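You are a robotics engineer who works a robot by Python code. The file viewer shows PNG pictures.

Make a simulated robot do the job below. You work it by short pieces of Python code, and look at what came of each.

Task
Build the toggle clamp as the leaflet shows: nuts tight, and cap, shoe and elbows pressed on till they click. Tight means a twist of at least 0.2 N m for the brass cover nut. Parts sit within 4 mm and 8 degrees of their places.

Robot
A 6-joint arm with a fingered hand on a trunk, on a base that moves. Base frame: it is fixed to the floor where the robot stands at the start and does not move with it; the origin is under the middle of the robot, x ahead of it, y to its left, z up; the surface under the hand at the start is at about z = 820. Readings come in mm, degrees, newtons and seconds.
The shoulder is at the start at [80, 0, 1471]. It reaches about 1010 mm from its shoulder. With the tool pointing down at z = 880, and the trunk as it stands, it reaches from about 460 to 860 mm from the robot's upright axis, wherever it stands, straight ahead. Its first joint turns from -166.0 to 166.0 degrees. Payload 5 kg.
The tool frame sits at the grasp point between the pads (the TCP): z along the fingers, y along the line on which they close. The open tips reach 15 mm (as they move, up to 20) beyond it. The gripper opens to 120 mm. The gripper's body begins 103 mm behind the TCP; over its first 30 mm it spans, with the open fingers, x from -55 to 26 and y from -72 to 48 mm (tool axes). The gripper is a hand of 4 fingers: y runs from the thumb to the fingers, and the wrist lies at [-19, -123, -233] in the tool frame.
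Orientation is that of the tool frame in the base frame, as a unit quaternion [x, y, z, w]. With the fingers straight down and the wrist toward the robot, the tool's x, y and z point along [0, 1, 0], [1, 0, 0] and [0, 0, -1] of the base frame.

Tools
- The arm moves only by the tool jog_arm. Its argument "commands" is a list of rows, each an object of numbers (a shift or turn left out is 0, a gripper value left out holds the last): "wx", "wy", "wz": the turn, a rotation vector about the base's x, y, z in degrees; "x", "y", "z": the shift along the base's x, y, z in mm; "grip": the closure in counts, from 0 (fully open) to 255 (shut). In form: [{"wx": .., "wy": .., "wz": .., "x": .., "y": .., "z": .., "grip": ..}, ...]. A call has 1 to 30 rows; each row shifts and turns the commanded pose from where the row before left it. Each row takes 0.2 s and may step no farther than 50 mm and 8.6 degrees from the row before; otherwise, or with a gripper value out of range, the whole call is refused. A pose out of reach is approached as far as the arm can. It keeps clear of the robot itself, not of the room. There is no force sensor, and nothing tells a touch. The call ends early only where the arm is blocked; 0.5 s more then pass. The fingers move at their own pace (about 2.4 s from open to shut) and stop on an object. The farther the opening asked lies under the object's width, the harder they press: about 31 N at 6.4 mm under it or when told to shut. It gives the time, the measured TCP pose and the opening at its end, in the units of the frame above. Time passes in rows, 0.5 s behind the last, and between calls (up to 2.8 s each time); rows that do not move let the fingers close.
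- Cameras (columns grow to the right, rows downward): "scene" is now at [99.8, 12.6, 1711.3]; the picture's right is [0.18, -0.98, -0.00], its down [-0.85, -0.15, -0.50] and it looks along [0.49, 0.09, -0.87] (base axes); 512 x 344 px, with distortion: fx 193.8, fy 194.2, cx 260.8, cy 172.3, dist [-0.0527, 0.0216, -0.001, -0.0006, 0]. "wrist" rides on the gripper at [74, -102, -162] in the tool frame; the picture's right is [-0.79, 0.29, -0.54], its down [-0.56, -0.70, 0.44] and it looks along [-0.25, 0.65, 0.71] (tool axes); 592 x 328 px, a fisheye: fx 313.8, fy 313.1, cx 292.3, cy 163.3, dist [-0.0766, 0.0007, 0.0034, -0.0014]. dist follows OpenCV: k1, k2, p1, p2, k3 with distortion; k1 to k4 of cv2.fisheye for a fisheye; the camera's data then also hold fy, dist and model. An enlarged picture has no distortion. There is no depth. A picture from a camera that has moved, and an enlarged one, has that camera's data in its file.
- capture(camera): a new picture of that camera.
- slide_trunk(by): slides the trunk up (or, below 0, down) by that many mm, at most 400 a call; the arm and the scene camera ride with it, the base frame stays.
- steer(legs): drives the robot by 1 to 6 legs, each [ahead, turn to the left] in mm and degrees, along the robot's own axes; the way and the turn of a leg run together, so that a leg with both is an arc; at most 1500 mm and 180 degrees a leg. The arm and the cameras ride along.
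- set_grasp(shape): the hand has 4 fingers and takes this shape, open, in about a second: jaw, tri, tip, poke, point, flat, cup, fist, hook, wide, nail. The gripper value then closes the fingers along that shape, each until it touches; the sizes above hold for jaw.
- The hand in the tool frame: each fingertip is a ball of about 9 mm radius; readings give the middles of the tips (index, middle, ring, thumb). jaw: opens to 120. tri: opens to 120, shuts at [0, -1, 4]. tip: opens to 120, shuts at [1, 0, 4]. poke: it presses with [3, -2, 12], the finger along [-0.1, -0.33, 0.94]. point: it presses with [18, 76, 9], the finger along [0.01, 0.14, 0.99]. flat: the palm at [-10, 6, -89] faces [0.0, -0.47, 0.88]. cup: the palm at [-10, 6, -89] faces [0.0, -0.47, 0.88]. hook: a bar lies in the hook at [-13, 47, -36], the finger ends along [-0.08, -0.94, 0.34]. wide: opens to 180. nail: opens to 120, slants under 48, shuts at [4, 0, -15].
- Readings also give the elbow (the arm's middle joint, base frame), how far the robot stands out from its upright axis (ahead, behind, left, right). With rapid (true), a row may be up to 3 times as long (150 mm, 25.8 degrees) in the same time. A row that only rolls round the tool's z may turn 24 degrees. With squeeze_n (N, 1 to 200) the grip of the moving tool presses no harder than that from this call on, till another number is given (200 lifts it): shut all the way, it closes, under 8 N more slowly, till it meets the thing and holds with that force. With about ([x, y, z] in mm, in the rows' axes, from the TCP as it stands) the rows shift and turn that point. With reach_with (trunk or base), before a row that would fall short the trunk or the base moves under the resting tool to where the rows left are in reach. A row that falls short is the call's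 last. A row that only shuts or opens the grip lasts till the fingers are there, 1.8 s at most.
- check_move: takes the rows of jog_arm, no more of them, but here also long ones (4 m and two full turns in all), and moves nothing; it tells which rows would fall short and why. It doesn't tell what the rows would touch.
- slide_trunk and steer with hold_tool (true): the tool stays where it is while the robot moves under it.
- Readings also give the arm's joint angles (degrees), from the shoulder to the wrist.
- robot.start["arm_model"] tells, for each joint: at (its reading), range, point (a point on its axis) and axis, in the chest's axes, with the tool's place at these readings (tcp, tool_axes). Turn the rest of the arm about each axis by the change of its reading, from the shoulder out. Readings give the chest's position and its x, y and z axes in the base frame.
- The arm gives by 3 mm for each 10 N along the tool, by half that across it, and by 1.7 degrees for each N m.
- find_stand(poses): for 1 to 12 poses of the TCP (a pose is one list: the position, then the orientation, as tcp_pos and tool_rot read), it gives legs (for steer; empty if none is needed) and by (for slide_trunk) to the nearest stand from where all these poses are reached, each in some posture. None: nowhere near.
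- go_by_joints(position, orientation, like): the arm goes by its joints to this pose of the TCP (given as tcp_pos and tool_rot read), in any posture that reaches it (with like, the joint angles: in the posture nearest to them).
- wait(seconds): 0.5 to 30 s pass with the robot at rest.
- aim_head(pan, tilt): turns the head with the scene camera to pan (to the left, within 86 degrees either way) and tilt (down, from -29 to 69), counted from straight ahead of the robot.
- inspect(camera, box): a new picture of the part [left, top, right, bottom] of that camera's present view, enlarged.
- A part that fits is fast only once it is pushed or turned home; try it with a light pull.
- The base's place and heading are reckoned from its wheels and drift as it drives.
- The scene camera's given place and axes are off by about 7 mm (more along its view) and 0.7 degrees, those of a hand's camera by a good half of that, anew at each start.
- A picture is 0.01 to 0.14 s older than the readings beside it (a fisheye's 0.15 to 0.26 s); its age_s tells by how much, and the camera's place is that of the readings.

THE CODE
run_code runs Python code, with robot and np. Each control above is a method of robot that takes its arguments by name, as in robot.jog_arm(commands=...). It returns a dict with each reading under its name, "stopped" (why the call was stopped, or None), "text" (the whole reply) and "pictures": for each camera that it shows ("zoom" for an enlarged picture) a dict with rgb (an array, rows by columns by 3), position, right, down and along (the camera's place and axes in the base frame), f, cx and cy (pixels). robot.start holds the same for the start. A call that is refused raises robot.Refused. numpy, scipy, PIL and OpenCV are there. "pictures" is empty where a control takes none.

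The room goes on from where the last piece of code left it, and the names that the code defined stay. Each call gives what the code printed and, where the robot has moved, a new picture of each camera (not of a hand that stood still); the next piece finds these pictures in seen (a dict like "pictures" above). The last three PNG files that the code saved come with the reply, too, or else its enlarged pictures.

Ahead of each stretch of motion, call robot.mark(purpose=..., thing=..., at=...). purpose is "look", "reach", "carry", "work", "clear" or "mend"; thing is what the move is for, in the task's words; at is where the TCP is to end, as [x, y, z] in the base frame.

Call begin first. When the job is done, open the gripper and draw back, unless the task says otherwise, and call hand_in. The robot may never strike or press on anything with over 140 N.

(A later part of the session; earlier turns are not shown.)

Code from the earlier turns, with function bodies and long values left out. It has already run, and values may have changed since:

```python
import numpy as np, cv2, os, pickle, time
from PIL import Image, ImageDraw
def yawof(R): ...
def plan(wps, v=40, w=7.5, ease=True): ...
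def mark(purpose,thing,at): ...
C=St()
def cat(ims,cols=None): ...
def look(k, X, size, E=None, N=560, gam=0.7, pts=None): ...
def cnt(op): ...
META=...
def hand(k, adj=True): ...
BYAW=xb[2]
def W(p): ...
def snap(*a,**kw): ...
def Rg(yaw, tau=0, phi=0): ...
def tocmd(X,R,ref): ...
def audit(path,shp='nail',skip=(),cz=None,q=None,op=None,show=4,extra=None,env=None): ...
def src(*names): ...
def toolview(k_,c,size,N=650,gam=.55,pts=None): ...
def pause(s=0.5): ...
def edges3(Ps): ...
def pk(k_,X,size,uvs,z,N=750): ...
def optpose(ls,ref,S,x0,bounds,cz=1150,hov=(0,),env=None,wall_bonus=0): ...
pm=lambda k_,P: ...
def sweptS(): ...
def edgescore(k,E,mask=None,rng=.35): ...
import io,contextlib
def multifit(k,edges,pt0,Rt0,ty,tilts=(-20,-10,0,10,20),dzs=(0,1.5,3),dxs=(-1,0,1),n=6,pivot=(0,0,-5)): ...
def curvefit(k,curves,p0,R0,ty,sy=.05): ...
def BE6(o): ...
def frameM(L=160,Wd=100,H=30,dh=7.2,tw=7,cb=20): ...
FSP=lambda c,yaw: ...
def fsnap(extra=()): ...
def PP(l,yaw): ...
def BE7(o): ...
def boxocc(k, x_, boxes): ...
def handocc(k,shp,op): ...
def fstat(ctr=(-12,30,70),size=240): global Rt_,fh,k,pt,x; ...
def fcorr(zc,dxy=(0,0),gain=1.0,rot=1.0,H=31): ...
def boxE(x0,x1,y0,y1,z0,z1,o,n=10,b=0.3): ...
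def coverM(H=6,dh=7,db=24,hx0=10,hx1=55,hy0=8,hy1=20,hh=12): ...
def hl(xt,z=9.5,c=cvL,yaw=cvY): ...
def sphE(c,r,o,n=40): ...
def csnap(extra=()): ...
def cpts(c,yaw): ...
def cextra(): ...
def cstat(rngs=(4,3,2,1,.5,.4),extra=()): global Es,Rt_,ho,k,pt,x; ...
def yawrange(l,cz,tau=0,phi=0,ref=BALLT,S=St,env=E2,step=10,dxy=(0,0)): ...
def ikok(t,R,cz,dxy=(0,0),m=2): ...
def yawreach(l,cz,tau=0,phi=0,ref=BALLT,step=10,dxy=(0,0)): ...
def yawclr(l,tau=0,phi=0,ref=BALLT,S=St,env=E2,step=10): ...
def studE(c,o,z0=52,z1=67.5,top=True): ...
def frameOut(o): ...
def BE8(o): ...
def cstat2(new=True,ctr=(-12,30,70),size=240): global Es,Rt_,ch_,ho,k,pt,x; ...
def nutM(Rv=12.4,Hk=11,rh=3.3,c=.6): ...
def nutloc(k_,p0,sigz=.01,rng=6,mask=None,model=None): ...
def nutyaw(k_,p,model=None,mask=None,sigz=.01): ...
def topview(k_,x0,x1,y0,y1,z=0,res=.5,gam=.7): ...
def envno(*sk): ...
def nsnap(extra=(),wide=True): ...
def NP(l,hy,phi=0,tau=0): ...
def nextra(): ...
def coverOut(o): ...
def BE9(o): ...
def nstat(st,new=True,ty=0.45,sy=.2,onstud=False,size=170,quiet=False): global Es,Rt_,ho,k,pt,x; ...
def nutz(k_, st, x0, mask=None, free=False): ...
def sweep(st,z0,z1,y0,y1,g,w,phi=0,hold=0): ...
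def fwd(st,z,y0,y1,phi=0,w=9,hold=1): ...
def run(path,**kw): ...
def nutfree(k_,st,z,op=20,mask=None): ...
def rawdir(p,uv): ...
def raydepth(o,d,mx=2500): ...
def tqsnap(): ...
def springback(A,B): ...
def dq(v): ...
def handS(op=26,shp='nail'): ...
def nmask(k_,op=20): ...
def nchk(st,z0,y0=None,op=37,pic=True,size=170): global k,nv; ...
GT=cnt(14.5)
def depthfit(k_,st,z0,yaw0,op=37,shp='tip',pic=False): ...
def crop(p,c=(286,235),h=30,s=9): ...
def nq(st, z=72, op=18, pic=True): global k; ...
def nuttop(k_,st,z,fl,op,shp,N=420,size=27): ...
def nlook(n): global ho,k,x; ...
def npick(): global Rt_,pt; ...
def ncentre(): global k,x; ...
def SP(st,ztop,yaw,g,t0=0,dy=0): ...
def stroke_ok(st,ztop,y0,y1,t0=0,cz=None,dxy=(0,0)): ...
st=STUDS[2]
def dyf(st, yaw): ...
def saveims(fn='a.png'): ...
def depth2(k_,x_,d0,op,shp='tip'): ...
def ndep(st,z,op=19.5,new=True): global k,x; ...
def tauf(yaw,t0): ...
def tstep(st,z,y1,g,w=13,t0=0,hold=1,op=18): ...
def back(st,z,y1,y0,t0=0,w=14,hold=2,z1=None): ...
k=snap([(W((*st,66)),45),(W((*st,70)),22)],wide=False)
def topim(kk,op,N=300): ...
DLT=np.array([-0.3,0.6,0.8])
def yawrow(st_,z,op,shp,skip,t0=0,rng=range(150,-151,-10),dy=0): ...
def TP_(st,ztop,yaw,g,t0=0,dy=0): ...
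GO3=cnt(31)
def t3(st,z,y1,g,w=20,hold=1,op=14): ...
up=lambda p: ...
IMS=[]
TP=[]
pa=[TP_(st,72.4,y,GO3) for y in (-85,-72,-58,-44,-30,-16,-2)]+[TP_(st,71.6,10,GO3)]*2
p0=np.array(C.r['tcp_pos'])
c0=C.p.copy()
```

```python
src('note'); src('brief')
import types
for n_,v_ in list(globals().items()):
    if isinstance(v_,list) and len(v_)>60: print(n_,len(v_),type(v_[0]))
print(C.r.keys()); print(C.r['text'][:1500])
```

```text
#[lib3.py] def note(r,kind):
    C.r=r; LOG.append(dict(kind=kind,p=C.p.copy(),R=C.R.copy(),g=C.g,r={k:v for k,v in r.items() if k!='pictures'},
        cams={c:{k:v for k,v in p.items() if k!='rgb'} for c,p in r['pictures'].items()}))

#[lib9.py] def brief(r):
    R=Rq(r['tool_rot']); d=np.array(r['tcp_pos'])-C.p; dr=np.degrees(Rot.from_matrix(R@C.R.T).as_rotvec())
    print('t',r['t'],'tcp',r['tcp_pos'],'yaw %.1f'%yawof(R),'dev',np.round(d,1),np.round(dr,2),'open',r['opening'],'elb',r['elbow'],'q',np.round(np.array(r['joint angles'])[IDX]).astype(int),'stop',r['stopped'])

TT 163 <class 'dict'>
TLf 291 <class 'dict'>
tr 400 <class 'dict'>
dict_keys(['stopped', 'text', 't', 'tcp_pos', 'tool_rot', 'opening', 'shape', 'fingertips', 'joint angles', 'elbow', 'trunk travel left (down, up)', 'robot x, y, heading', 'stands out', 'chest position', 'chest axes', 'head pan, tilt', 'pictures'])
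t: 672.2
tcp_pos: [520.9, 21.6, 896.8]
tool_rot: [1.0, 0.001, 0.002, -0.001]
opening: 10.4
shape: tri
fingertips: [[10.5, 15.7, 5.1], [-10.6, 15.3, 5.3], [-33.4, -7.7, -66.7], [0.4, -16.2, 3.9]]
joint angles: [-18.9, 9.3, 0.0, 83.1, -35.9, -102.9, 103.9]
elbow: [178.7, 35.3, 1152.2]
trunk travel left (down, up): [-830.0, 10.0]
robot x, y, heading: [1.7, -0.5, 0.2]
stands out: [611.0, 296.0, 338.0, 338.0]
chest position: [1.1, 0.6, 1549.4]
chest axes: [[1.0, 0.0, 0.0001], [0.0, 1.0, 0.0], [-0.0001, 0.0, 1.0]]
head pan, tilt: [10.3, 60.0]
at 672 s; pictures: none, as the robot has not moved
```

```python
print(META['w219'].keys())
for kk,m in META.items():
    r_=m.get('r',m)
    if 'fingertips' not in r_: continue
    ft=np.array(r_['fingertips']); 
    if int(kk[1:])>172 if kk[1:].isdigit() else True: continue
    if m.get('g',255)<205: continue
    print(kk,r_['t'],r_.get('shape'),'g',m.get('g'),'op',r_['opening'],'gap %.1f'%(ft[0,1]-ft[3,1]-18),ft[0].tolist(),ft[3].tolist(),ft[1].tolist() if ft[1,2]>-20 else '')
```

```text
6, -15.6] 
w12 22.7 nail g 255 op 14.7 gap 17.1 [3.7, 15.0, -14.3] [2.8, -20.1, -16.7] 
w14 29.5 nail g 255 op 14.0 gap 16.4 [5.1, 15.8, -14.7] [2.4, -18.6, -17.0] 
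w15 30.7 nail g 255 op 14.0 gap 16.4 [5.1, 15.8, -14.7] [2.4, -18.6, -17.0] 
w18 38.9 nail g 255 op 2.5 gap 5.7 [5.1, 8.8, -14.1] [2.0, -14.9, -15.4] 
w19 39.9 nail g 255 op 2.5 gap 5.7 [5.1, 8.8, -14.1] [2.0, -14.9, -15.4] 
w20 42.4 nail g 255 op 2.5 gap 5.7 [5.1, 8.8, -14.1] [2.0, -14.9, -15.4] 
w21 44.1 nail g 255 op 2.1 gap 5.3 [6.5, 9.4, -14.5] [3.5, -13.9, -16.4] 
w22 45.6 nail g 255 op 2.1 gap 6.6 [6.5, 9.4, -14.5] [2.6, -15.2, -16.0] 
w23 48.6 nail g 214.0 op 20.4 gap 21.6 [3.8, 19.0, -14.7] [3.5, -20.6, -16.0] 
w27 61.9 tip g 255 op 43.7 gap 45.7 [-0.5, 30.0, 5.5] [0.1, -33.7, 3.1] 
w28 71.0 tip g 255 op 43.9 gap 45.7 [-0.5, 30.0, 5.5] [0.1, -33.7, 3.1] 
w29 72.1 tip g 255 op 43.9 gap 45.7 [-0.5, 30.0, 5.5] [0.1, -33.7, 3.1] 
w30 74.4 tip g 255 op 43.3 gap 44.6 [-0.5, 30.0, 5.5] [-0.3, -32.6, 3.0] 
w35 90.1 nail g 255 op 14.7 gap 15.7 [4.9, 14.8, -13.9] [3.7, -18.9, -17.3] 
w36 91.5 nail g 255 op 13.8 gap 15.7 [4.9, 14.8, -13.9] [3.7, -18.9, -17.3] 
w37 96.9 nail g 255 op 13.9 gap 15.7 [4.9, 14.8, -13.9] [3.7, -18.9, -17.3] 
w38 99.6 nail g 255 op 14.1 gap 15.7 [4.9, 14.8, -13.9] [3.7, -18.9, -17.3] 
w41 112.7 tip g 255 op 9.1 gap 11.7 [2.9, 14.6, 5.1] [0.3, -15.1, 3.2] 
w42 113.7 tip g 255 op 9.7 gap 11.7 [2.9, 14.6, 5.1] [0.3, -15.1, 3.2] 
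w43 117.8 tip g 255 op 9.9 gap 12.0 [2.9, 14.6, 5.1] [1.2, -15.4, 2.8] 
w44 118.9 tip g 255 op 9.9 gap 12.0 [2.9, 14.6, 5.1] [1.2, -15.4, 2.8] 
w45 121.5 tip g 255 op 9.9 gap 11.1 [2.1, 13.7, 4.5] [1.2, -15.4, 2.8] 
w47 131.5 tip g 255 op 9.0 gap 12.0 [1.8, 12.6, 4.9] [-0.2, -17.4, 3.6] 
w51 141.0 tip g 255 op 67.3 gap 68.5 [-0.3, 41.1, 4.1] [1.5, -45.4, 3.8] 
w52 142.9 tip g 255 op 10.8 gap 14.7 [2.2, 14.1, 6.1] [-0.2, -18.6, 3.7] 
w55 151.8 nail g 255 op 11.4 gap 14.4 [5.3, 13.0, -13.4] [2.8, -19.4, -17.2] 
w56 153.7 nail g 255 op 0.2 gap -2.7 [6.1, 5.2, -14.9] [2.2, -10.1, -17.1] 
w61 159.1 nail g 255 op 11.7 gap 14.2 [5.3, 13.5, -14.4] [3.3, -18.7, -16.4] 
w62 160.8 nail g 255 op 9.0 gap 13.9 [4.8, 12.6, -13.9] [2.1, -19.3, -15.8] 
w63 165.3 nail g 255 op 9.0 gap 13.6 [4.8, 12.6, -13.9] [2.9, -19.0, -16.1] 
w64 167.2 nail g 255 op 9.0 gap 13.6 [4.8, 12.6, -13.9] [2.9, -19.0, -16.1] 
w65 168.9 nail g 255 op 9.1 gap 13.6 [4.8, 12.6, -13.9] [2.9, -19.0, -16.1] 
w66 170.8 nail g 255 op 9.3 gap 12.3 [4.6, 12.8, -13.8] [5.3, -17.5, -15.3] 
w67 172.5 nail g 255 op 9.2 gap 13.7 [4.6, 12.8, -13.8] [2.9, -18.9, -16.6] 
w71 181.8 nail g 255 op 7.8 gap 10.2 [4.7, 10.7, -13.2] [2.7, -17.5, -17.1] 
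w72 183.3 nail g 255 op 7.1 gap 9.2 [4.1, 9.7, -13.1] [2.7, -17.5, -17.1] 
w73 186.4 nail g 255 op 7.2 gap 9.2 [4.1, 9.7, -13.1] [2.7, -17.5, -17.1] 
w74 188.9 nail g 255 op 7.2 gap 9.2 [4.1, 9.7, -13.1] [2.7, -17.5, -17.1] 
w75 190.7 nail g 210.0 op 23.4 gap 23.2 [4.4, 20.5, -14.5] [2.9, -20.7, -16.3] 
w84 225.3 nail g 255 op 8.7 gap 11.4 [4.3, 11.9, -13.5] [3.2, -17.5, -16.9] 
w85 226.9 nail g 255 op 7.2 gap 9.5 [5.4, 10.7, -14.4] [3.0, -16.8, -16.7] 
w86 230.4 nail g 206.0 op 23.2 gap 24.0 [4.5, 20.2, -14.0] [2.3, -21.8, -16.2] 
w87 232.8 nail g 255 op 8.4 gap 11.8 [5.0, 12.6, -14.1] [3.5, -17.2, -17.4] 
w88 234.4 nail g 255 op 7.4 gap 9.8 [4.1, 10.6, -13.8] [3.5, -17.2, -17.4] 
w89 243.9 nail g 255 op 7.4 gap 10.6 [4.1, 10.6, -13.8] [3.9, -18.0, -15.4] 
w90 246.2 nail g 255 op 7.4 gap 9.5 [4.1, 10.6, -13.8] [3.0, -16.9, -16.0] 
w91 248.0 nail g 210.0 op 21.4 gap 22.4 [3.7, 19.9, -13.7] [3.2, -20.5, -16.7] 
w93 257.7 jaw g 255 op 95.0 gap 96.2 [6.8, 55.8, 5.3] [0.5, -58.4, 3.6] [-15.6, 55.2, 3.6]
w94 259.3 jaw g 255 op 95.0 gap 95.6 [6.6, 55.2, 4.7] [0.5, -58.4, 3.6] [-14.1, 55.4, 5.0]
w95 264.0 jaw g 255 op 95.3 gap 96.9 [7.2, 56.5, 4.7] [0.5, -58.4, 3.6] [-14.1, 55.4, 5.0]
w96 265.1 jaw g 255 op 95.0 gap 95.2 [8.7, 54.7, 4.7] [-0.1, -58.5, 3.7] [-14.1, 55.4, 5.0]
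w97 267.4 jaw g 255 op 94.8 gap 96.2 [7.8, 55.7, 5.2] [-0.1, -58.5, 3.7] [-14.1, 55.4, 5.0]
w98 270.5 jaw g 255 op 94.8 gap 94.9 [8.4, 54.4, 4.8] [-0.1, -58.5, 3.7] [-14.1, 55.4, 5.0]
w99 271.8 jaw g 255 op 94.7 gap 94.9 [8.4, 54.4, 4.8] [-0.1, -58.5, 3.7] [-14.1, 55.4, 5.0]
w102 289.1 jaw g 255 op 37.8 gap 37.0 [8.0, 26.3, 5.1] [-0.7, -28.7, 3.0] [-15.1, 29.1, 4.7]
w103 289.1 jaw g 255 op 37.8 gap 37.0 [8.0, 26.3, 5.1] [-0.7, -28.7, 3.0] [-15.1, 29.1, 4.7]
w104 290.7 jaw g 255 op 33.0 gap 21.3 [7.4, 16.8, 2.6] [0.6, -22.5, 2.9] [-16.2, 33.0, 6.1]
w105 293.6 jaw g 255 op 31.7 gap 22.3 [8.0, 16.0, 2.3] [-1.2, -24.3, 2.9] [-14.6, 33.6, 4.6]
w106 295.6 jaw g 255 op 32.4 gap 23.2 [7.6, 16.9, 2.4] [-1.2, -24.3, 2.9] [-14.2, 33.1, 5.1]
w107 299.4 jaw g 255 op 31.3 gap 22.0 [7.6, 16.9, 2.4] [0.1, -23.1, 2.5] [-15.0, 32.4, 5.4]
w109 309.8 jaw g 255 op 6.1 gap 8.7 [8.0, 13.3, 4.6] [0.3, -13.4, 2.7] [-15.4, 13.9, 5.2]
w110 311.9 jaw g 255 op 6.3 gap 9.5 [9.4, 14.1, 5.1] [0.3, -13.4, 2.7] [-14.0, 13.4, 5.0]
w111 319.3 jaw g 255 op 6.6 gap 7.5 [8.9, 12.8, 5.1] [1.1, -12.7, 3.1] [-13.9, 13.4, 4.8]
w112 321.0 jaw g 255 op 6.6 gap 7.5 [8.9, 12.8, 5.1] [1.1, -12.7, 3.1] [-13.9, 13.4, 4.8]
w113 323.3 jaw g 255 op 6.6 gap 7.5 [8.9, 12.8, 5.1] [1.1, -12.7, 3.1] [-13.9, 13.4, 4.8]
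w114 325.6 jaw g 255 op 6.6 gap 8.7 [8.9, 12.8, 5.1] [0.3, -13.9, 3.7] [-14.1, 12.9, 4.4]
w117 339.4 tip g 255 op 19.3 gap 18.5 [0.3, 18.1, 4.0] [-0.5, -18.4, 2.8] 
w118 342.5 tip g 255 op 19.3 gap 18.5 [0.3, 18.1, 4.0] [-0.5, -18.4, 2.8] 
w119 344.4 tip g 255 op 19.3 gap 18.5 [0.3, 18.1, 4.0] [-0.5, -18.4, 2.8] 
w120 345.7 tip g 255 op 18.7 gap 17.8 [2.1, 17.8, 5.0] [1.0, -18.0, 2.8] 
w121 347.0 tip g 255 op 18.6 gap 17.8 [2.1, 17.8, 5.0] [1.0, -18.0, 2.8] 
w122 350.3 tip g 255 op 17.9 gap 17.0 [0.4, 18.1, 3.7] [0.9, -16.9, 2.5] 
w123 355.4 tip g 255 op 17.8 gap 16.3 [2.3, 16.9, 4.2] [-0.6, -17.4, 2.9] 
w125 364.6 tip g 255 op 15.8 gap 16.5 [3.1, 16.4, 5.1] [1.7, -18.1, 2.8] 
w126 370.5 tip g 255 op 15.8 gap 17.4 [1.0, 17.7, 4.9] [1.2, -17.7, 2.8] 
w130 410.8 tip g 255 op 17.7 gap 16.5 [4.0, 16.7, 5.0] [2.1, -17.8, 3.1] 
w131 414.7 tip g 255 op 17.7 gap 16.5 [4.0, 16.7, 5.0] [2.1, -17.8, 3.1] 
w133 424.4 tip g 255 op 18.1 gap 18.0 [0.5, 17.7, 3.4] [-0.5, -18.3, 3.2] 
w134 426.7 tip g 255 op 18.0 gap 16.2 [0.5, 17.7, 3.4] [0.5, -16.5, 3.0] 
w135 429.0 tip g 255 op 18.0 gap 17.8 [2.2, 17.8, 3.7] [1.7, -18.0, 2.8] 
w136 431.3 tip g 255 op 14.7 gap 13.3 [2.2, 14.8, 4.4] [-1.4, -16.5, 3.0] 
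w137 432.6 tip g 255 op 14.8 gap 12.4 [2.2, 14.8, 4.4] [0.8, -15.6, 3.6] 
w138 434.5 tip g 255 op 12.1 gap 6.7 [4.2, 11.2, 3.9] [-8.0, -13.5, 1.2] 
w143 446.8 tri g 255 op 7.0 gap 6.7 [11.4, 10.5, 4.6] [-0.7, -14.2, 3.1] [-11.0, 9.5, 3.4]
w144 448.1 tri g 255 op 1.2 gap -0.3 [14.6, 10.6, 6.5] [-3.7, -7.1, 1.0] [-14.9, -3.1, -0.3]
w145 449.6 tri g 255 op 0.0 gap 2.6 [15.4, 12.8, 6.7] [-3.8, -7.8, 2.0] [-13.7, -3.1, 0.3]
w147 455.3 tri g 226.0 op 12.5 gap 12.6 [12.5, 15.0, 5.2] [-1.3, -15.6, 3.4] [-12.7, 13.4, 4.2]
w148 456.4 tri g 226.0 op 13.5 gap 15.8 [12.2, 15.6, 4.6] [-0.1, -18.2, 4.1] [-12.2, 16.9, 5.9]
w149 458.6 tri g 226.0 op 12.6 gap 15.0 [12.2, 15.6, 4.6] [0.5, -17.4, 4.4] [-10.7, 17.3, 5.1]
w150 461.0 tri g 226.0 op 14.1 gap 15.3 [12.2, 15.6, 4.6] [0.8, -17.7, 3.8] [-10.7, 17.3, 5.1]
w151 462.6 tri g 226.0 op 14.5 gap 14.6 [11.0, 16.4, 4.7] [0.4, -16.2, 2.8] [-10.5, 16.1, 4.5]
w160 494.2 tri g 226.0 op 12.0 gap 14.6 [11.8, 15.8, 4.8] [-0.2, -16.8, 3.8] [-11.3, 15.9, 5.7]
w161 495.2 tri g 226.0 op 15.0 gap 16.8 [11.8, 18.0, 5.5] [-1.5, -16.8, 3.1] [-12.9, 15.4, 4.8]
w162 496.1 tri g 226.0 op 12.0 gap 12.3 [12.2, 14.0, 5.4] [0.2, -16.3, 4.5] [-12.4, 14.4, 3.4]
w163 496.1 tri g 226.0 op 12.0 gap 12.3 [12.2, 14.0, 5.4] [0.2, -16.3, 4.5] [-12.4, 14.4, 3.4]
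w167 516.7 tip g 255 op 4.9 gap 7.2 [1.8, 11.6, 5.2] [-0.1, -13.6, 3.5] 
w170 524.5 tip g 255 op 20.9 gap 18.4 [3.2, 18.5, 4.8] [-0.6, -17.9, 3.2] 
w171 527.4 tip g 255 op 20.9 gap 18.4 [3.2, 18.5, 4.8] [-0.6, -17.9, 3.2] 
w172 530.1 tip g 255 op 20.8 gap 18.6 [2.0, 17.4, 5.0] [0.4, -19.2, 3.1]
at 672 s; pictures: none, as the robot has not moved
```

```python
p0=np.array(C.r['tcp_pos']); IMS=[];TP=[]
r=run([(c0,C.R,GT)]); print('down',np.array(C.r['tcp_pos'])-p0,[f_ for f_ in C.r['fingertips'] if f_[2]>-10])
r=pause(0.5); print('down',np.array(C.r['tcp_pos'])-p0,[f_ for f_ in C.r['fingertips'] if f_[2]>-10])
d=ndep(st,71.7,14); TP.append(topim(k,14))
cat([toolview(kk,[2,0,0],80,N=600) for kk in ('w218','w219',k)]).save('a.png')
```

```text
t 673.0 tcp [522.4, 22.5, 892.6] yaw -90.0 dev [-1.8  0.2  1.7] [ 0.11 -0.34  0.19] open 10.5 elb [179.2, 31.0, 1156.2] q [ -19    9   82  -36 -102  105] stop None
down [ 1.5  0.9 -4.2] [[12.3, 17.3, 4.7], [-11.7, 14.3, 5.5], [1.2, -16.3, 4.7]]
t 673.6 tcp [522.1, 21.1, 891.8] yaw -89.9 dev [-2.1 -1.2  0.9] [ 0.11 -0.34  0.3 ] open 13.1 elb [178.6, 34.7, 1152.9] q [ -19    9   82  -36 -102  105] stop None
down [ 1.2 -0.5 -5. ] [[11.2, 15.1, 4.5], [-10.4, 14.1, 4.0], [-0.1, -15.6, 3.5]]
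view w220
flats 3.3 hand -92.7 depth 2.71 tool [2.5 0.7 3.4] [ 29.62 -41.1   71.7 ] open 13.1 [[11.2, 15.1, 4.5], [-10.4, 14.1, 4.0], [-0.1, -15.6, 3.5]]
at 674 s; pictures: scene, wrist, a.png
```

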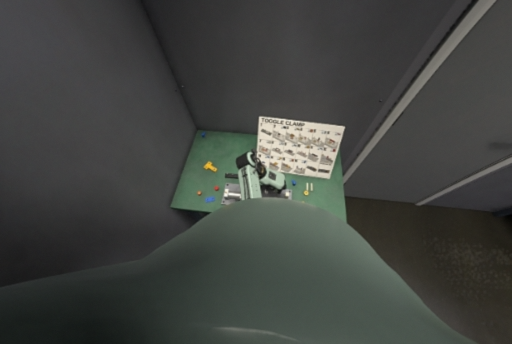

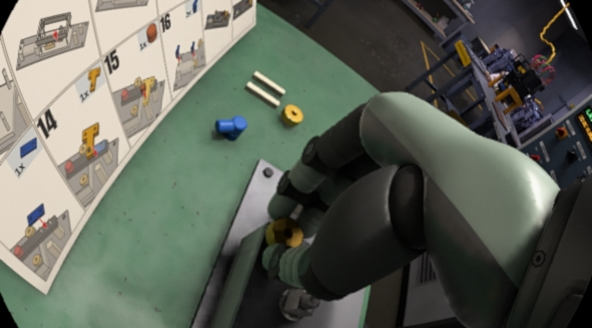

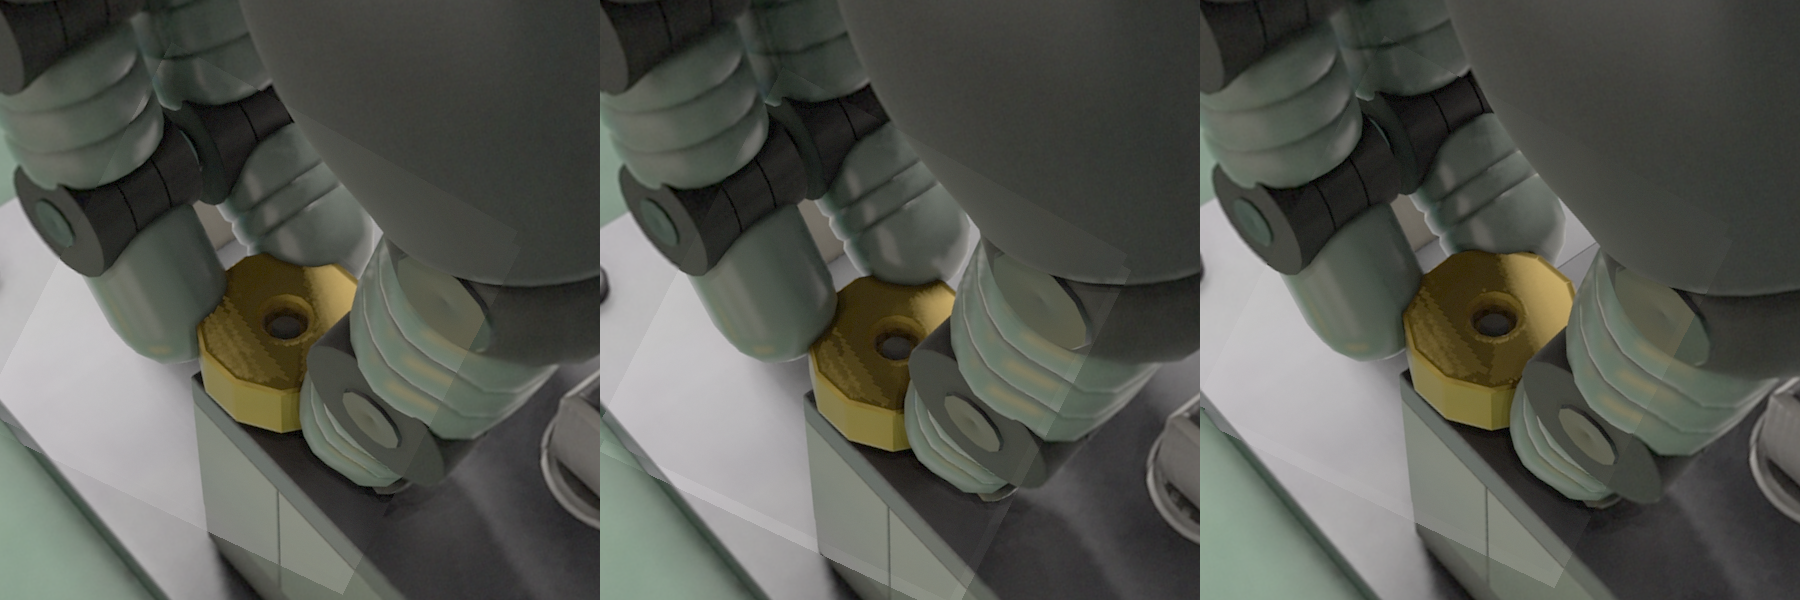

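```python
Z=[]
for i in range(8):
    r=robot.inspect(camera='wrist',box=[229.,169.,339.,279.]); Z.append(r['pictures']['zoom']['rgb']); print(r.get('t'),end=' ')
print(r.keys())
G=[cv2.cvtColor(z,cv2.COLOR_RGB2GRAY).astype(np.float32) for z in Z]; G=[cv2.GaussianBlur(g/g.mean(),(0,0),1.2) for g in G]
gm=lambda a: cv2.resize((255*(a/255.)**.55).astype(np.uint8),(450,450))
df=lambda a,b: cv2.cvtColor(cv2.resize(np.clip(128+(a-b)*250,0,255).astype(np.uint8),(450,450)),cv2.COLOR_GRAY2RGB)
Image.fromarray(np.vstack([np.hstack([gm(Z[i]) for i in (0,2,4,7)]),np.hstack([df(G[i+1],G[i]) for i in (0,2,4,6)])])).save('a.png')
```

```text
None None None None None None None None dict_keys(['stopped', 'text', '4.95 times; it has an f, cx and cy of its own', 'pictures'])
at 674 s; pictures: a.png
```

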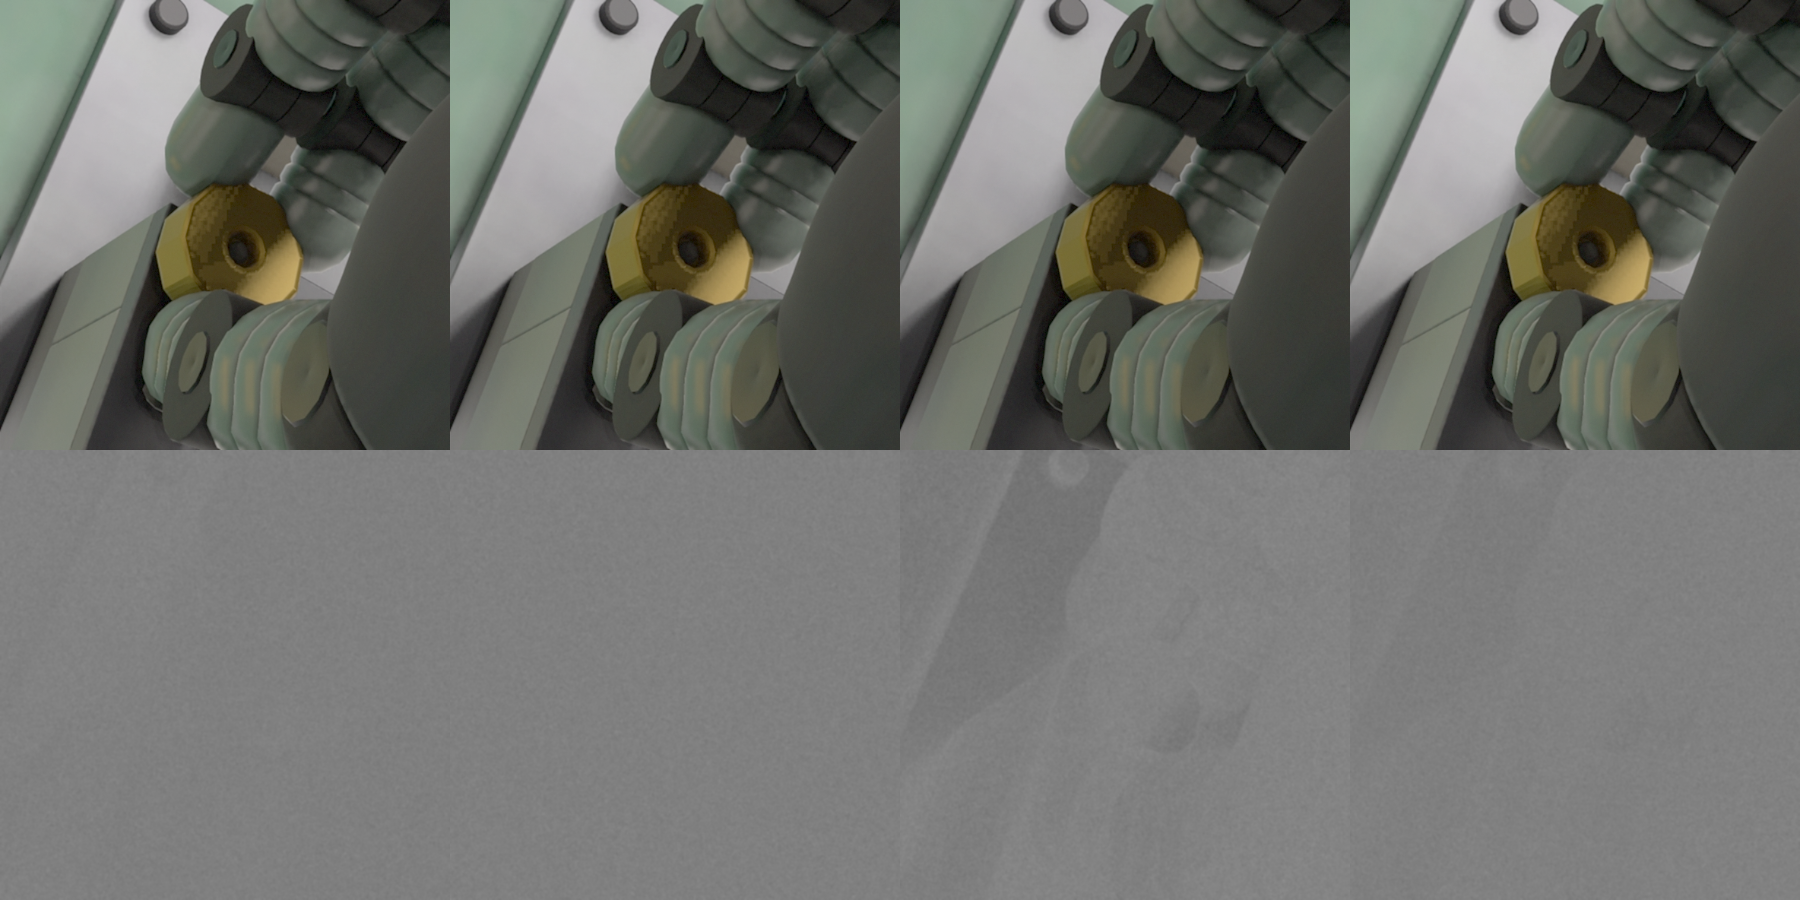

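```python
def IP(st,ztop,yaw,g,ref):
    R=Rg(yaw+BYAW,0,0); return tocmd(W((*st,ztop-5.3)),R,np.array([ref[0],ref[1],9.6]))-DLT,R,g
def tdev(tag=''):
    d_=np.array(C.r['tcp_pos'])-C.p-np.array([-2.6,-0.3,0.6]); print(tag,'dev in tool',np.round(C.R.T@d_,1),'open',C.r['opening'],[f_ for f_ in C.r['fingertips'] if f_[2]>-10])
G26=cnt(27); IMS=[]; TP=[]
pa=[(C.p,C.R,GO3)]+[TP_(st,72.8,y,GO3) for y in (-86,-72,-58,-44,-30,-16,-2,12)]+[IP(st,72.6,26,GO3,(3,1)),IP(st,72.6,40,GO3,(7,0)),IP(st,72.6,50,GO3,(11.8,0))]
pa+=[IP(st,72.6,50,GO3,(11.8,0))]
audit(pa,'tri',op=30,skip=('sFR',),show=3)
pb=[IP(st,72.6,y,GO3,(11.8,7)) for y in range(50,-1,-10)]; audit(pb,'tri',op=30,skip=('sFR',),show=3)
r=run(pa,squeeze_n=200); tdev('free'); d=ndep(st,71.7,30); TP.append(topim(k,30))
pa=[IP(st,72.6,50,GO3,(11.8,y)) for y in (4,7,10,13,14,14)]
r=run(pa); tdev('pressed'); d=ndep(st,71.7,30); TP.append(topim(k,30))
cat([toolview(k,[8,8,0],80,N=600),IMS[-1],TP[-1]]).save('a.png')
```

```text
margins [145.   57.6  45.  127.1  12.8  67.2] err 0.02 max step [ 5.5  4.4  5.4 13.6  9.1 22.9]
rows 13 [(-1.4, 'thumb', 'frame', 0), (0.2, 'thumb', 'crank', 3), (24.7, 'thumb', 'postF', 11)]
margins [149.4  57.1  44.6 129.5  36.  102. ] err 0.02 max step [ 3.7  3.2  3.7  9.4  5.5 16. ]
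rows 6 [(-0.3, 'thumb', 'frame', 5), (18.7, 'thumb', 'postF', 0), (28.5, 'index', 'crank', 0)]
Traceback (most recent call last):
  File "code361", line 10, in <module>
    r=run(pa,squeeze_n=200); tdev('free'); d=ndep(st,71.7,30); TP.append(topim(k,30))
  File "code276", line 3, in run
    p0=C.p.copy(); return _run0([(p0+np.round((np.asarray(p)-p0)*10)/10,R,g) for p,R,g in path],**kw)
                          ~~~~~^^^^^^^^^^^^^^^^^^^^^^^^^^^^^^^^^^^^^^^^^^^^^^^^^^^^^^^^^^^^^^^^^^^^^^
Refused: row 10 steps farther than a row can; nothing moved
at 674 s; pictures: scene, wrist
```

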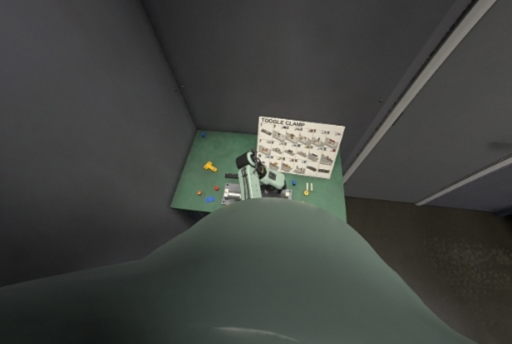

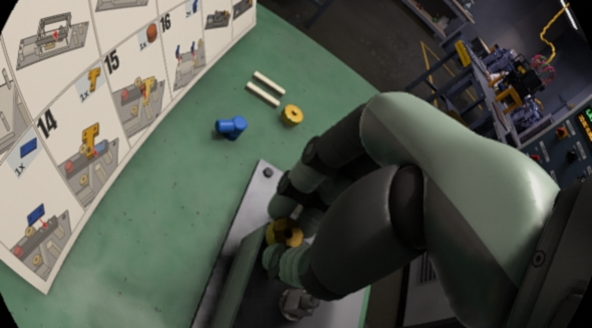

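```python
pa=[(C.p,C.R,GO3)]+[TP_(st,72.8,y,GO3) for y in (-86,-72,-58,-44,-30,-16,-2,12,24)]+[IP(st,72.6,32.4,GO3,(3,1)),IP(st,72.6,40.8,GO3,(7,0)),IP(st,72.6,47,GO3,(10,0)),IP(st,72.6,50,GO3,(11.8,0))]
pa+=[pa[-1]]*2
r=run(pa,squeeze_n=200); tdev('free'); d=ndep(st,71.7,30); TP.append(topim(k,30))
pa=[IP(st,72.6,50,GO3,(11.8,y)) for y in (4,7,10,13,14,14)]
r=run(pa); tdev('pressed')
k=snap([(W((*st,66)),45),(W((*st,70)),22)],wide=False)
cat([toolview(k,[8,8,0],80,N=600),IMS[-1],TP[-1],topim(k,30)]).save('a.png')
```

```text
t 678.3 tcp [531.5, 13.3, 892.0] yaw 53.3 dev [-2.5 -0.1  0.1] [0.   0.36 0.46] open 32.2 elb [142.4, -17.0, 1147.8] q [ 14   4  89  34 -79 -70] stop None
free dev in tool [0.  0.2 0.5] open 32.2 [[10.9, 24.4, 4.8], [-10.7, 24.1, 3.9], [0.2, -25.2, 3.2]]
view w221
flats 4.0 hand 50.5 depth 2.78 tool [12.4 -0.3  3.8] [ 26.22 -40.64  71.7 ] open 32.2 [[10.9, 24.4, 4.8], [-10.7, 24.1, 3.9], [0.2, -25.2, 3.2]]
t 679.9 tcp [526.0, 3.5, 892.6] yaw 53.0 dev [0.5 1.2 0.7] [0.4  0.11 0.21] open 33.0 elb [140.6, -17.1, 1144.2] q [ 16   3  90  35 -80 -71] stop None
pressed dev in tool [-1.6  3.1 -0.1] open 33.0 [[11.0, 28.9, 6.7], [-10.7, 24.1, 3.9], [0.2, -25.2, 3.2]]
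view w222
at 680 s; pictures: scene, wrist
```

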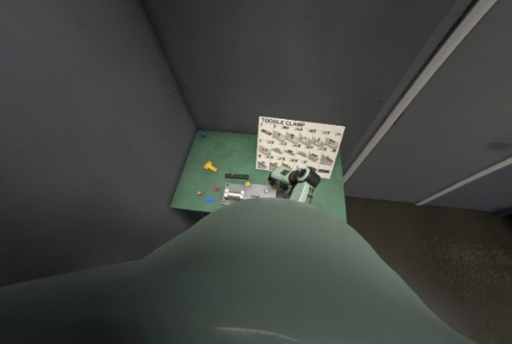

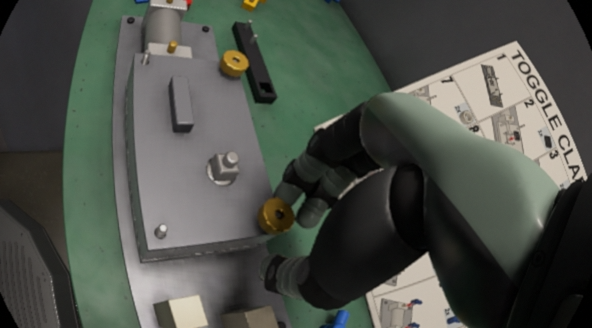

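```python
def nang(kk,op=30):
    nm=nmask(kk,op)
    with contextlib.redirect_stdout(io.StringIO()):
        x_,xt,E=nutloc(kk,W((*st,71.7)),rng=5,mask=nm); x_,xt,E=nutyaw(kk,x_[:3],mask=nm)
    print(kk,'flats %.1f hand %.1f'%((x_[3]-BYAW-15)%30,yawof(hand(kk)[1])-BYAW),'tool',np.round(xt,1))
nang(k); TV=[toolview(k,[8,12,0],80,N=450)]
def nsn():
    global k
    k=snap([(W((*st,66)),45),(W((*st,70)),22)],wide=False); nang(k); TV.append(toolview(k,[8,12,0],80,N=450))
r=run([IP(st,73.0,50,GO3,(11.8,y)) for y in (17,20,22,22)]); tdev('pressed'); nsn()
r=run([IP(st,73.0,y,GO3,(11.8,22)) for y in (41.6,33.2)]); tdev('rolled'); r=pause(0.5); tdev('later'); nsn()
r=run([IP(st,73.0,y,GO3,(11.8,22)) for y in (24.8,16.4)]); tdev('rolled'); r=pause(0.5); tdev('later'); nsn()
Image.fromarray(np.hstack(TV)).save('c.png')
```

```text
w222 flats 4.0 hand 50.3 tool [12.8 10.6  4.5]
t 681.2 tcp [522.6, 2.0, 892.8] yaw 52.7 dev [1.9 6.1 0.5] [ 0.54 -0.18 -0.12] open 33.9 elb [135.8, -16.1, 1146.0] q [ 16   3  91  35 -80 -71] stop None
pressed dev in tool [0.3 7.8 0.1] open 33.9 [[11.8, 30.7, 5.6], [-10.7, 24.1, 3.9], [0.2, -25.2, 3.2]]
view w223
w223 flats 3.9 hand 49.9 tool [13.4 13.5  4.8]
t 682.2 tcp [517.3, 6.0, 893.9] yaw 36.4 dev [3.6 7.8 1.6] [ 0.46 -0.11  0.34] open 33.4 elb [96.2, -4.9, 1141.9] q [ 14  -3  97  30 -71 -55] stop None
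rolled dev in tool [ 2.9  9.8 -1. ] open 33.4 [[11.0, 29.2, 5.5], [-10.7, 24.1, 3.9], [0.2, -25.2, 3.2]]
t 682.7 tcp [519.9, 4.9, 894.2] yaw 36.3 dev [6.2 6.7 1.9] [ 0.51 -0.26  0.24] open 32.9 elb [98.3, -3.5, 1141.3] q [ 14  -3  97  30 -71 -54] stop None
later dev in tool [ 0.5 11.3 -1.3] open 32.9 [[13.2, 29.6, 5.2], [-10.7, 24.1, 3.9], [0.2, -25.2, 3.2]]
view w224
w224 flats 3.8 hand 33.4 tool [11.1 11.4  5.5]
t 683.6 tcp [513.6, 8.1, 892.6] yaw 19.6 dev [5.9 5.8 0.3] [ 0.67 -0.05  0.42] open 32.8 elb [64.0, 3.5, 1141.7] q [ 10  -8 102  20 -62 -34] stop None
rolled dev in tool [ 3.  10.1  0.3] open 32.8 [[14.1, 27.6, 5.7], [-10.7, 24.1, 3.9], [0.2, -25.2, 3.2]]
t 684.1 tcp [513.5, 8.1, 892.6] yaw 19.6 dev [5.8 5.8 0.3] [ 0.67 -0.05  0.42] open 32.8 elb [64.0, 3.5, 1141.7] q [ 10  -8 102  20 -62 -34] stop None
later dev in tool [ 3.  10.   0.3] open 32.8 [[14.1, 27.6, 5.7], [-10.7, 24.1, 3.9], [0.2, -25.2, 3.2]]
view w225
w225 flats 3.9 hand 16.8 tool [ 8.8 11.8  5.2]
at 684 s; pictures: scene, wrist, c.png
```

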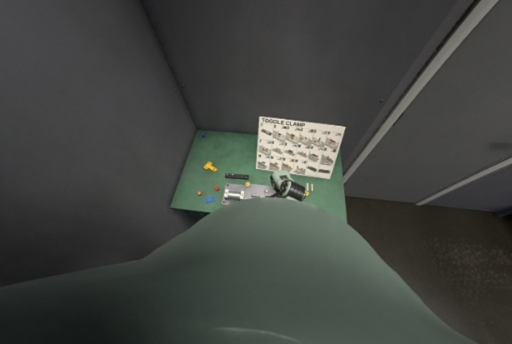

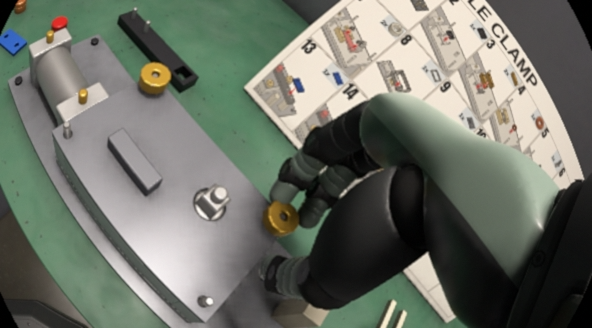

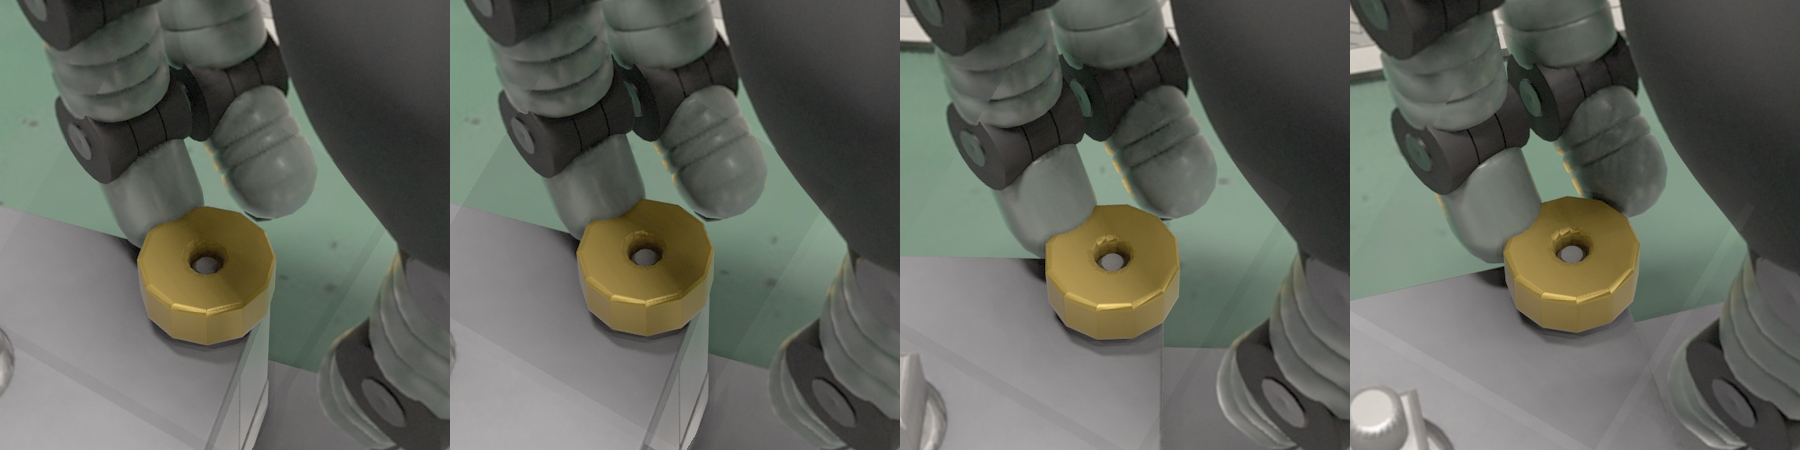

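```python
TV=[]
r=run([IP(st,73.0,16.4,GO3,rf) for rf in ((14,20.3),(16.2,18.6))]); tdev('pushed'); r=pause(0.5); tdev('later'); nsn()
r=run([IP(st,73.0,16.4,GO3,rf) for rf in ((18.4,17.4),(20.6,16.4))]); tdev('pushed'); r=pause(0.5); tdev('later'); nsn()
Image.fromarray(np.hstack(TV)).save('b.png')
```

```text
t 684.7 tcp [515.2, 7.8, 893.0] yaw 19.7 dev [2.9 8.5 0.7] [ 0.76 -0.12  0.48] open 32.6 elb [67.5, 2.8, 1142.4] q [ 10  -7 101  21 -62 -34] stop None
pushed dev in tool [ 6.5  8.1 -0.1] open 32.6 [[13.4, 25.7, 5.2], [-10.7, 24.1, 3.9], [0.2, -25.2, 3.2]]
t 685.2 tcp [514.2, -3.5, 891.4] yaw 19.3 dev [ 1.9 -2.8 -0.9] [0.43 0.4  0.07] open 31.9 elb [67.5, 2.8, 1142.4] q [ 11  -7 101  20 -62 -35] stop None
later dev in tool [-3.8  3.4  1.5] open 31.9 [[4.9, -0.4, -5.5], [-10.7, 24.1, 3.9], [0.2, -25.2, 3.2]]
view w226
w226 flats 15.1 hand 16.5 tool [15.1 21.8  3. ]
t 686.2 tcp [504.7, -6.0, 895.9] yaw 20.0 dev [-11.1  -1.9   3.6] [0.43 0.4  0.74] open 28.7 elb [68.0, 3.5, 1142.7] q [ 12  -7 101  21 -64 -36] stop None
pushed dev in tool [ 1.3 -8.5 -3. ] open 28.7 [[10.3, 6.4, -0.5], [-10.7, 24.1, 3.9], [0.2, -25.2, 3.2]]
t 686.7 tcp [502.5, -6.6, 895.6] yaw 20.4 dev [-13.3  -2.5   3.3] [0.59 0.43 1.15] open 29.3 elb [66.1, 4.3, 1142.2] q [ 12  -8 102  21 -64 -36] stop None
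later dev in tool [  1.5 -10.8  -2.7] open 29.3 [[10.3, 10.3, 0.9], [-10.7, 24.1, 3.9], [0.2, -25.2, 3.2]]
view w227
w227 flats 13.2 hand 17.5 tool [19.9 26.8  8.7]
at 687 s; pictures: scene, wrist, b.png
```

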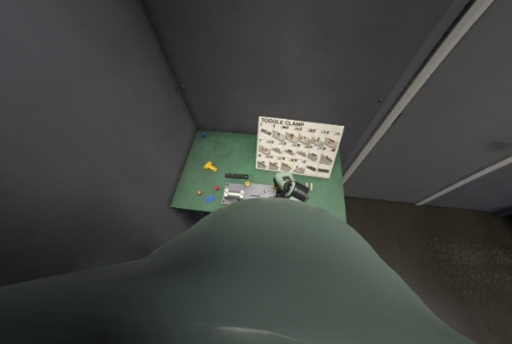

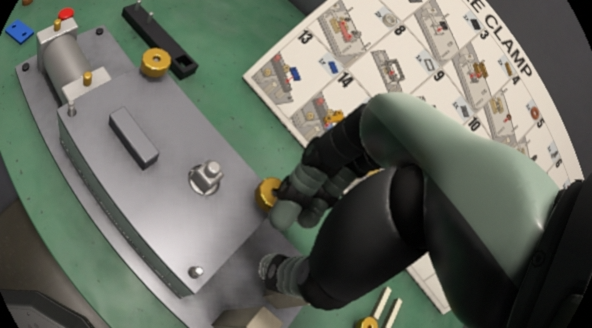

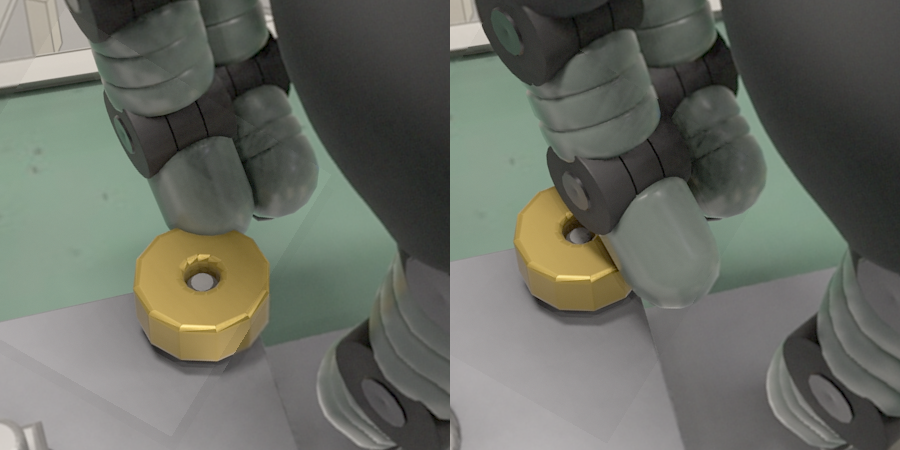

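```python
mark('mend','brass cover nut',IP(st,92,16.4,GO3,(33,30))[0])
pa=[IP(st,z_,16.4,GO3,rf) for z_,rf in ((73.5,(22,21)),(74.5,(24,26)),(76,(27,30)),(79,(30,33)),(84,(33,33)),(90,(33,31)),(93,(33,30)))]; pa+=[pa[-1]]*2
audit(pa,'tri',op=30,skip=('sFR',),show=4)
```

```text
margins [150.2  58.6  43.5 142.9  49.  135.1] err 0.01 max step [0.8 0.5 0.8 0.4 0.9 0.8]
rows 9 [(1.2, 'index', 'frame', 0), (10.0, 'thumb', 'postN', 3), (12.7, 'thumb', 'postF', 2), (38.4, 'thumb', 'sNR', 1)]
at 687 s; pictures: none, as the robot has not moved
```

```python
r=run(pa); tdev('free'); IMS=[]
k=snap([(W((*st,66)),45),(W((*st,70)),22)],wide=True); nang(k); d=ndep(st,71.7,30,new=False)
cat([look(k,W((*st,62)),120,[],N=600),IMS[-1],topim(k,30)]).save('b.png')
```

```text
t 688.8 tcp [504.3, -20.0, 913.8] yaw 19.5 dev [-2.8  0.3  1.5] [0.39 0.15 0.32] open 32.2 elb [64.9, 4.0, 1140.3] q [ 14  -8 105  22 -67 -37] stop None
free dev in tool [ 0.6  0.  -0.9] open 32.2 [[12.5, 24.1, 5.0], [-10.7, 24.1, 3.9], [0.2, -25.2, 3.2]]
view w228
w228 flats 12.7 hand 16.8 tool [33.  29.8 25.4]
flats 12.7 hand 16.8 depth 2.65 tool [33.  29.8 25.4] [ 26.77 -40.8   71.7 ] open 32.2 [[12.5, 24.1, 5.0], [-10.7, 24.1, 3.9], [0.2, -25.2, 3.2]]
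at 689 s; pictures: scene, wrist, b.png
```

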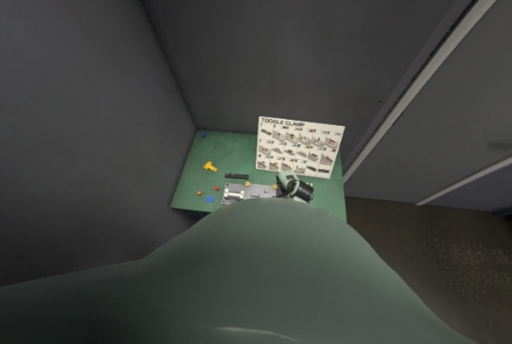

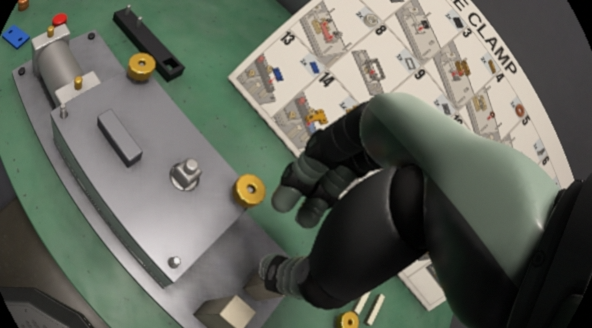

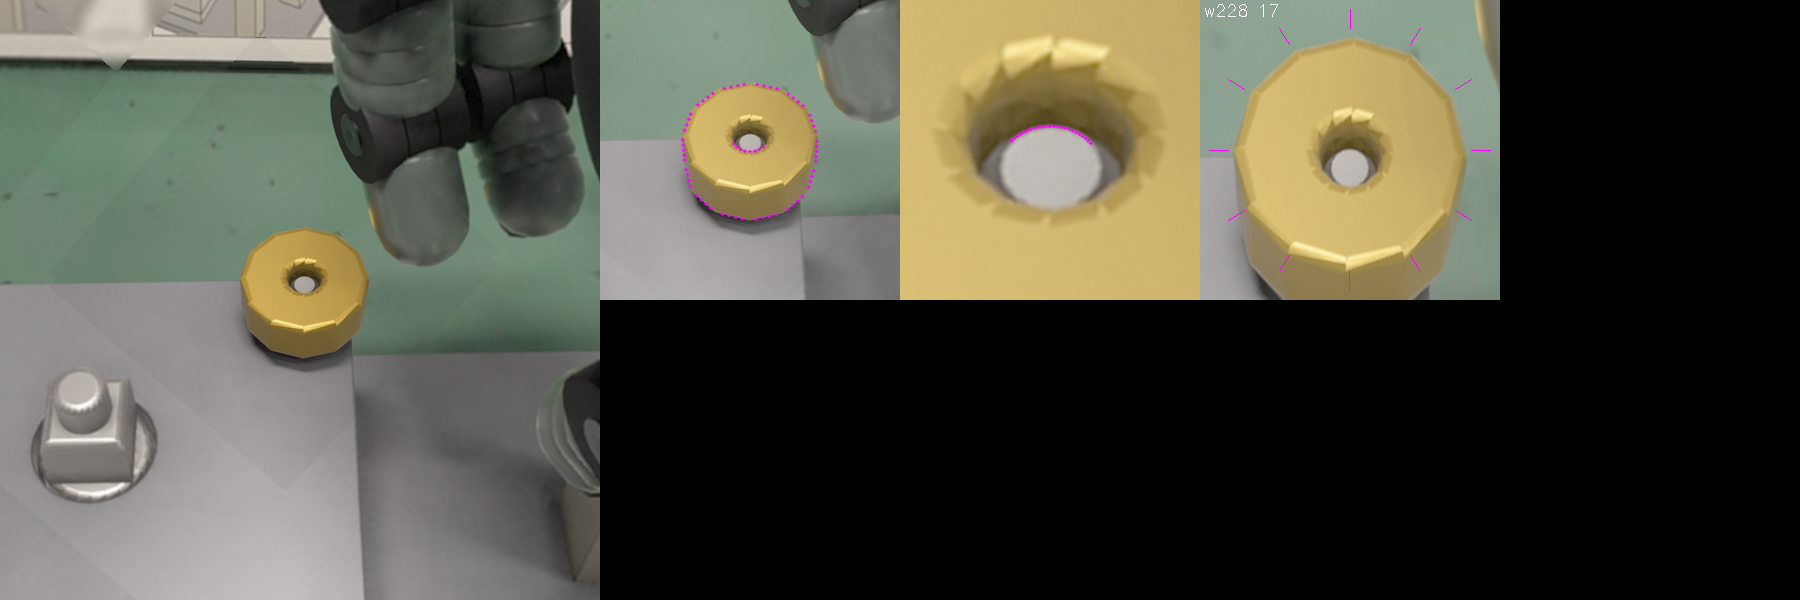

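```python
IMS=[]; TP=[]; GT2=cnt(10)
mark('reach','brass cover nut',TP_(st,71.9,60,0)[0])
pa=plan([IP(st,93,30,GO3,(15,14)),TP_(st,88,52,GO3),TP_(st,71.9,60,GO3)],9,7.5); pa+=[pa[-1]]*2
audit(pa,'tri',op=30,skip=('sFR',),show=3)
r=run(pa); tdev('free'); d=ndep(st,71.7,30); TP.append(topim(k,30))
mark('work','brass cover nut',C.p)
r=run([(C.p,C.R,GT2)]); tdev('grip'); d=ndep(st,71.7,12); TP.append(topim(k,12))
t3(st,71.9,44,GT2,w=8,hold=0,op=12); tdev()
saveims(); cat(TP).save('b.png')
```

```text
margins [150.   59.   43.  127.9  31.2  94.2] err 0.00 max step [0.3 1.9 2.9 2.5 3.1 6.4]
rows 12 [(-0.4, 'index', 'frame', 9), (14.9, 'index', 'crank', 9), (21.3, 'thumb', 'postN', 0)]
t 691.2 tcp [522.8, 19.0, 890.4] yaw 63.4 dev [-2.   0.  -0.8] [0.08 0.33 0.59] open 32.2 elb [156.3, -18.9, 1153.0] q [ 14   5  87  36 -85 -78] stop None
free dev in tool [-0.4  0.6  1.4] open 32.2 [[12.5, 24.1, 5.0], [-10.7, 24.1, 3.9], [0.2, -25.2, 3.2]]
view w229
flats 13.2 hand 60.6 depth 2.64 tool [2.2 0.7 3.4] [ 26.65 -40.57  71.7 ] open 32.2 [[12.5, 24.1, 5.0], [-10.7, 24.1, 3.9], [0.2, -25.2, 3.2]]
t 692.5 tcp [522.3, 18.4, 891.1] yaw 63.4 dev [-2.5 -0.6 -0.1] [0.19 0.31 0.59] open 12.3 elb [156.3, -18.9, 1153.0] q [ 14   5  87  36 -85 -78] stop None
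grip dev in tool [-0.2 -0.2  0.7] open 12.3 [[11.5, 13.1, 4.0], [-11.0, 13.0, 2.7], [-0.6, -14.2, 2.1]]
view w230
flats 13.0 hand 60.6 depth 2.56 tool [1.5 1.9 3.6] [ 27.34 -40.28  71.7 ] open 12.3 [[11.5, 13.1, 4.0], [-11.0, 13.0, 2.7], [-0.6, -14.2, 2.1]]
t 693.5 tcp [519.9, 19.9, 892.5] yaw 47.5 dev [-4.4  0.8  1.3] [0.3  0.13 0.73] open 13.5 elb [118.0, -7.9, 1145.1] q [ 13   0  93  33 -76 -64] stop None
view w231
flats 11.3 hand 44.7 depth 2.55 tool [0.2 1.4 4. ] [ 26.48 -39.9   71.7 ] open 13.5 [[10.8, 12.1, 3.7], [-12.1, 14.1, 4.4], [-4.5, -14.7, 1.4]]
 dev in tool [ 2.1 -0.4 -0.7] open 13.5 [[10.8, 12.1, 3.7], [-12.1, 14.1, 4.4], [-4.5, -14.7, 1.4]]
at 694 s; pictures: scene, wrist, a.png, b.png
```

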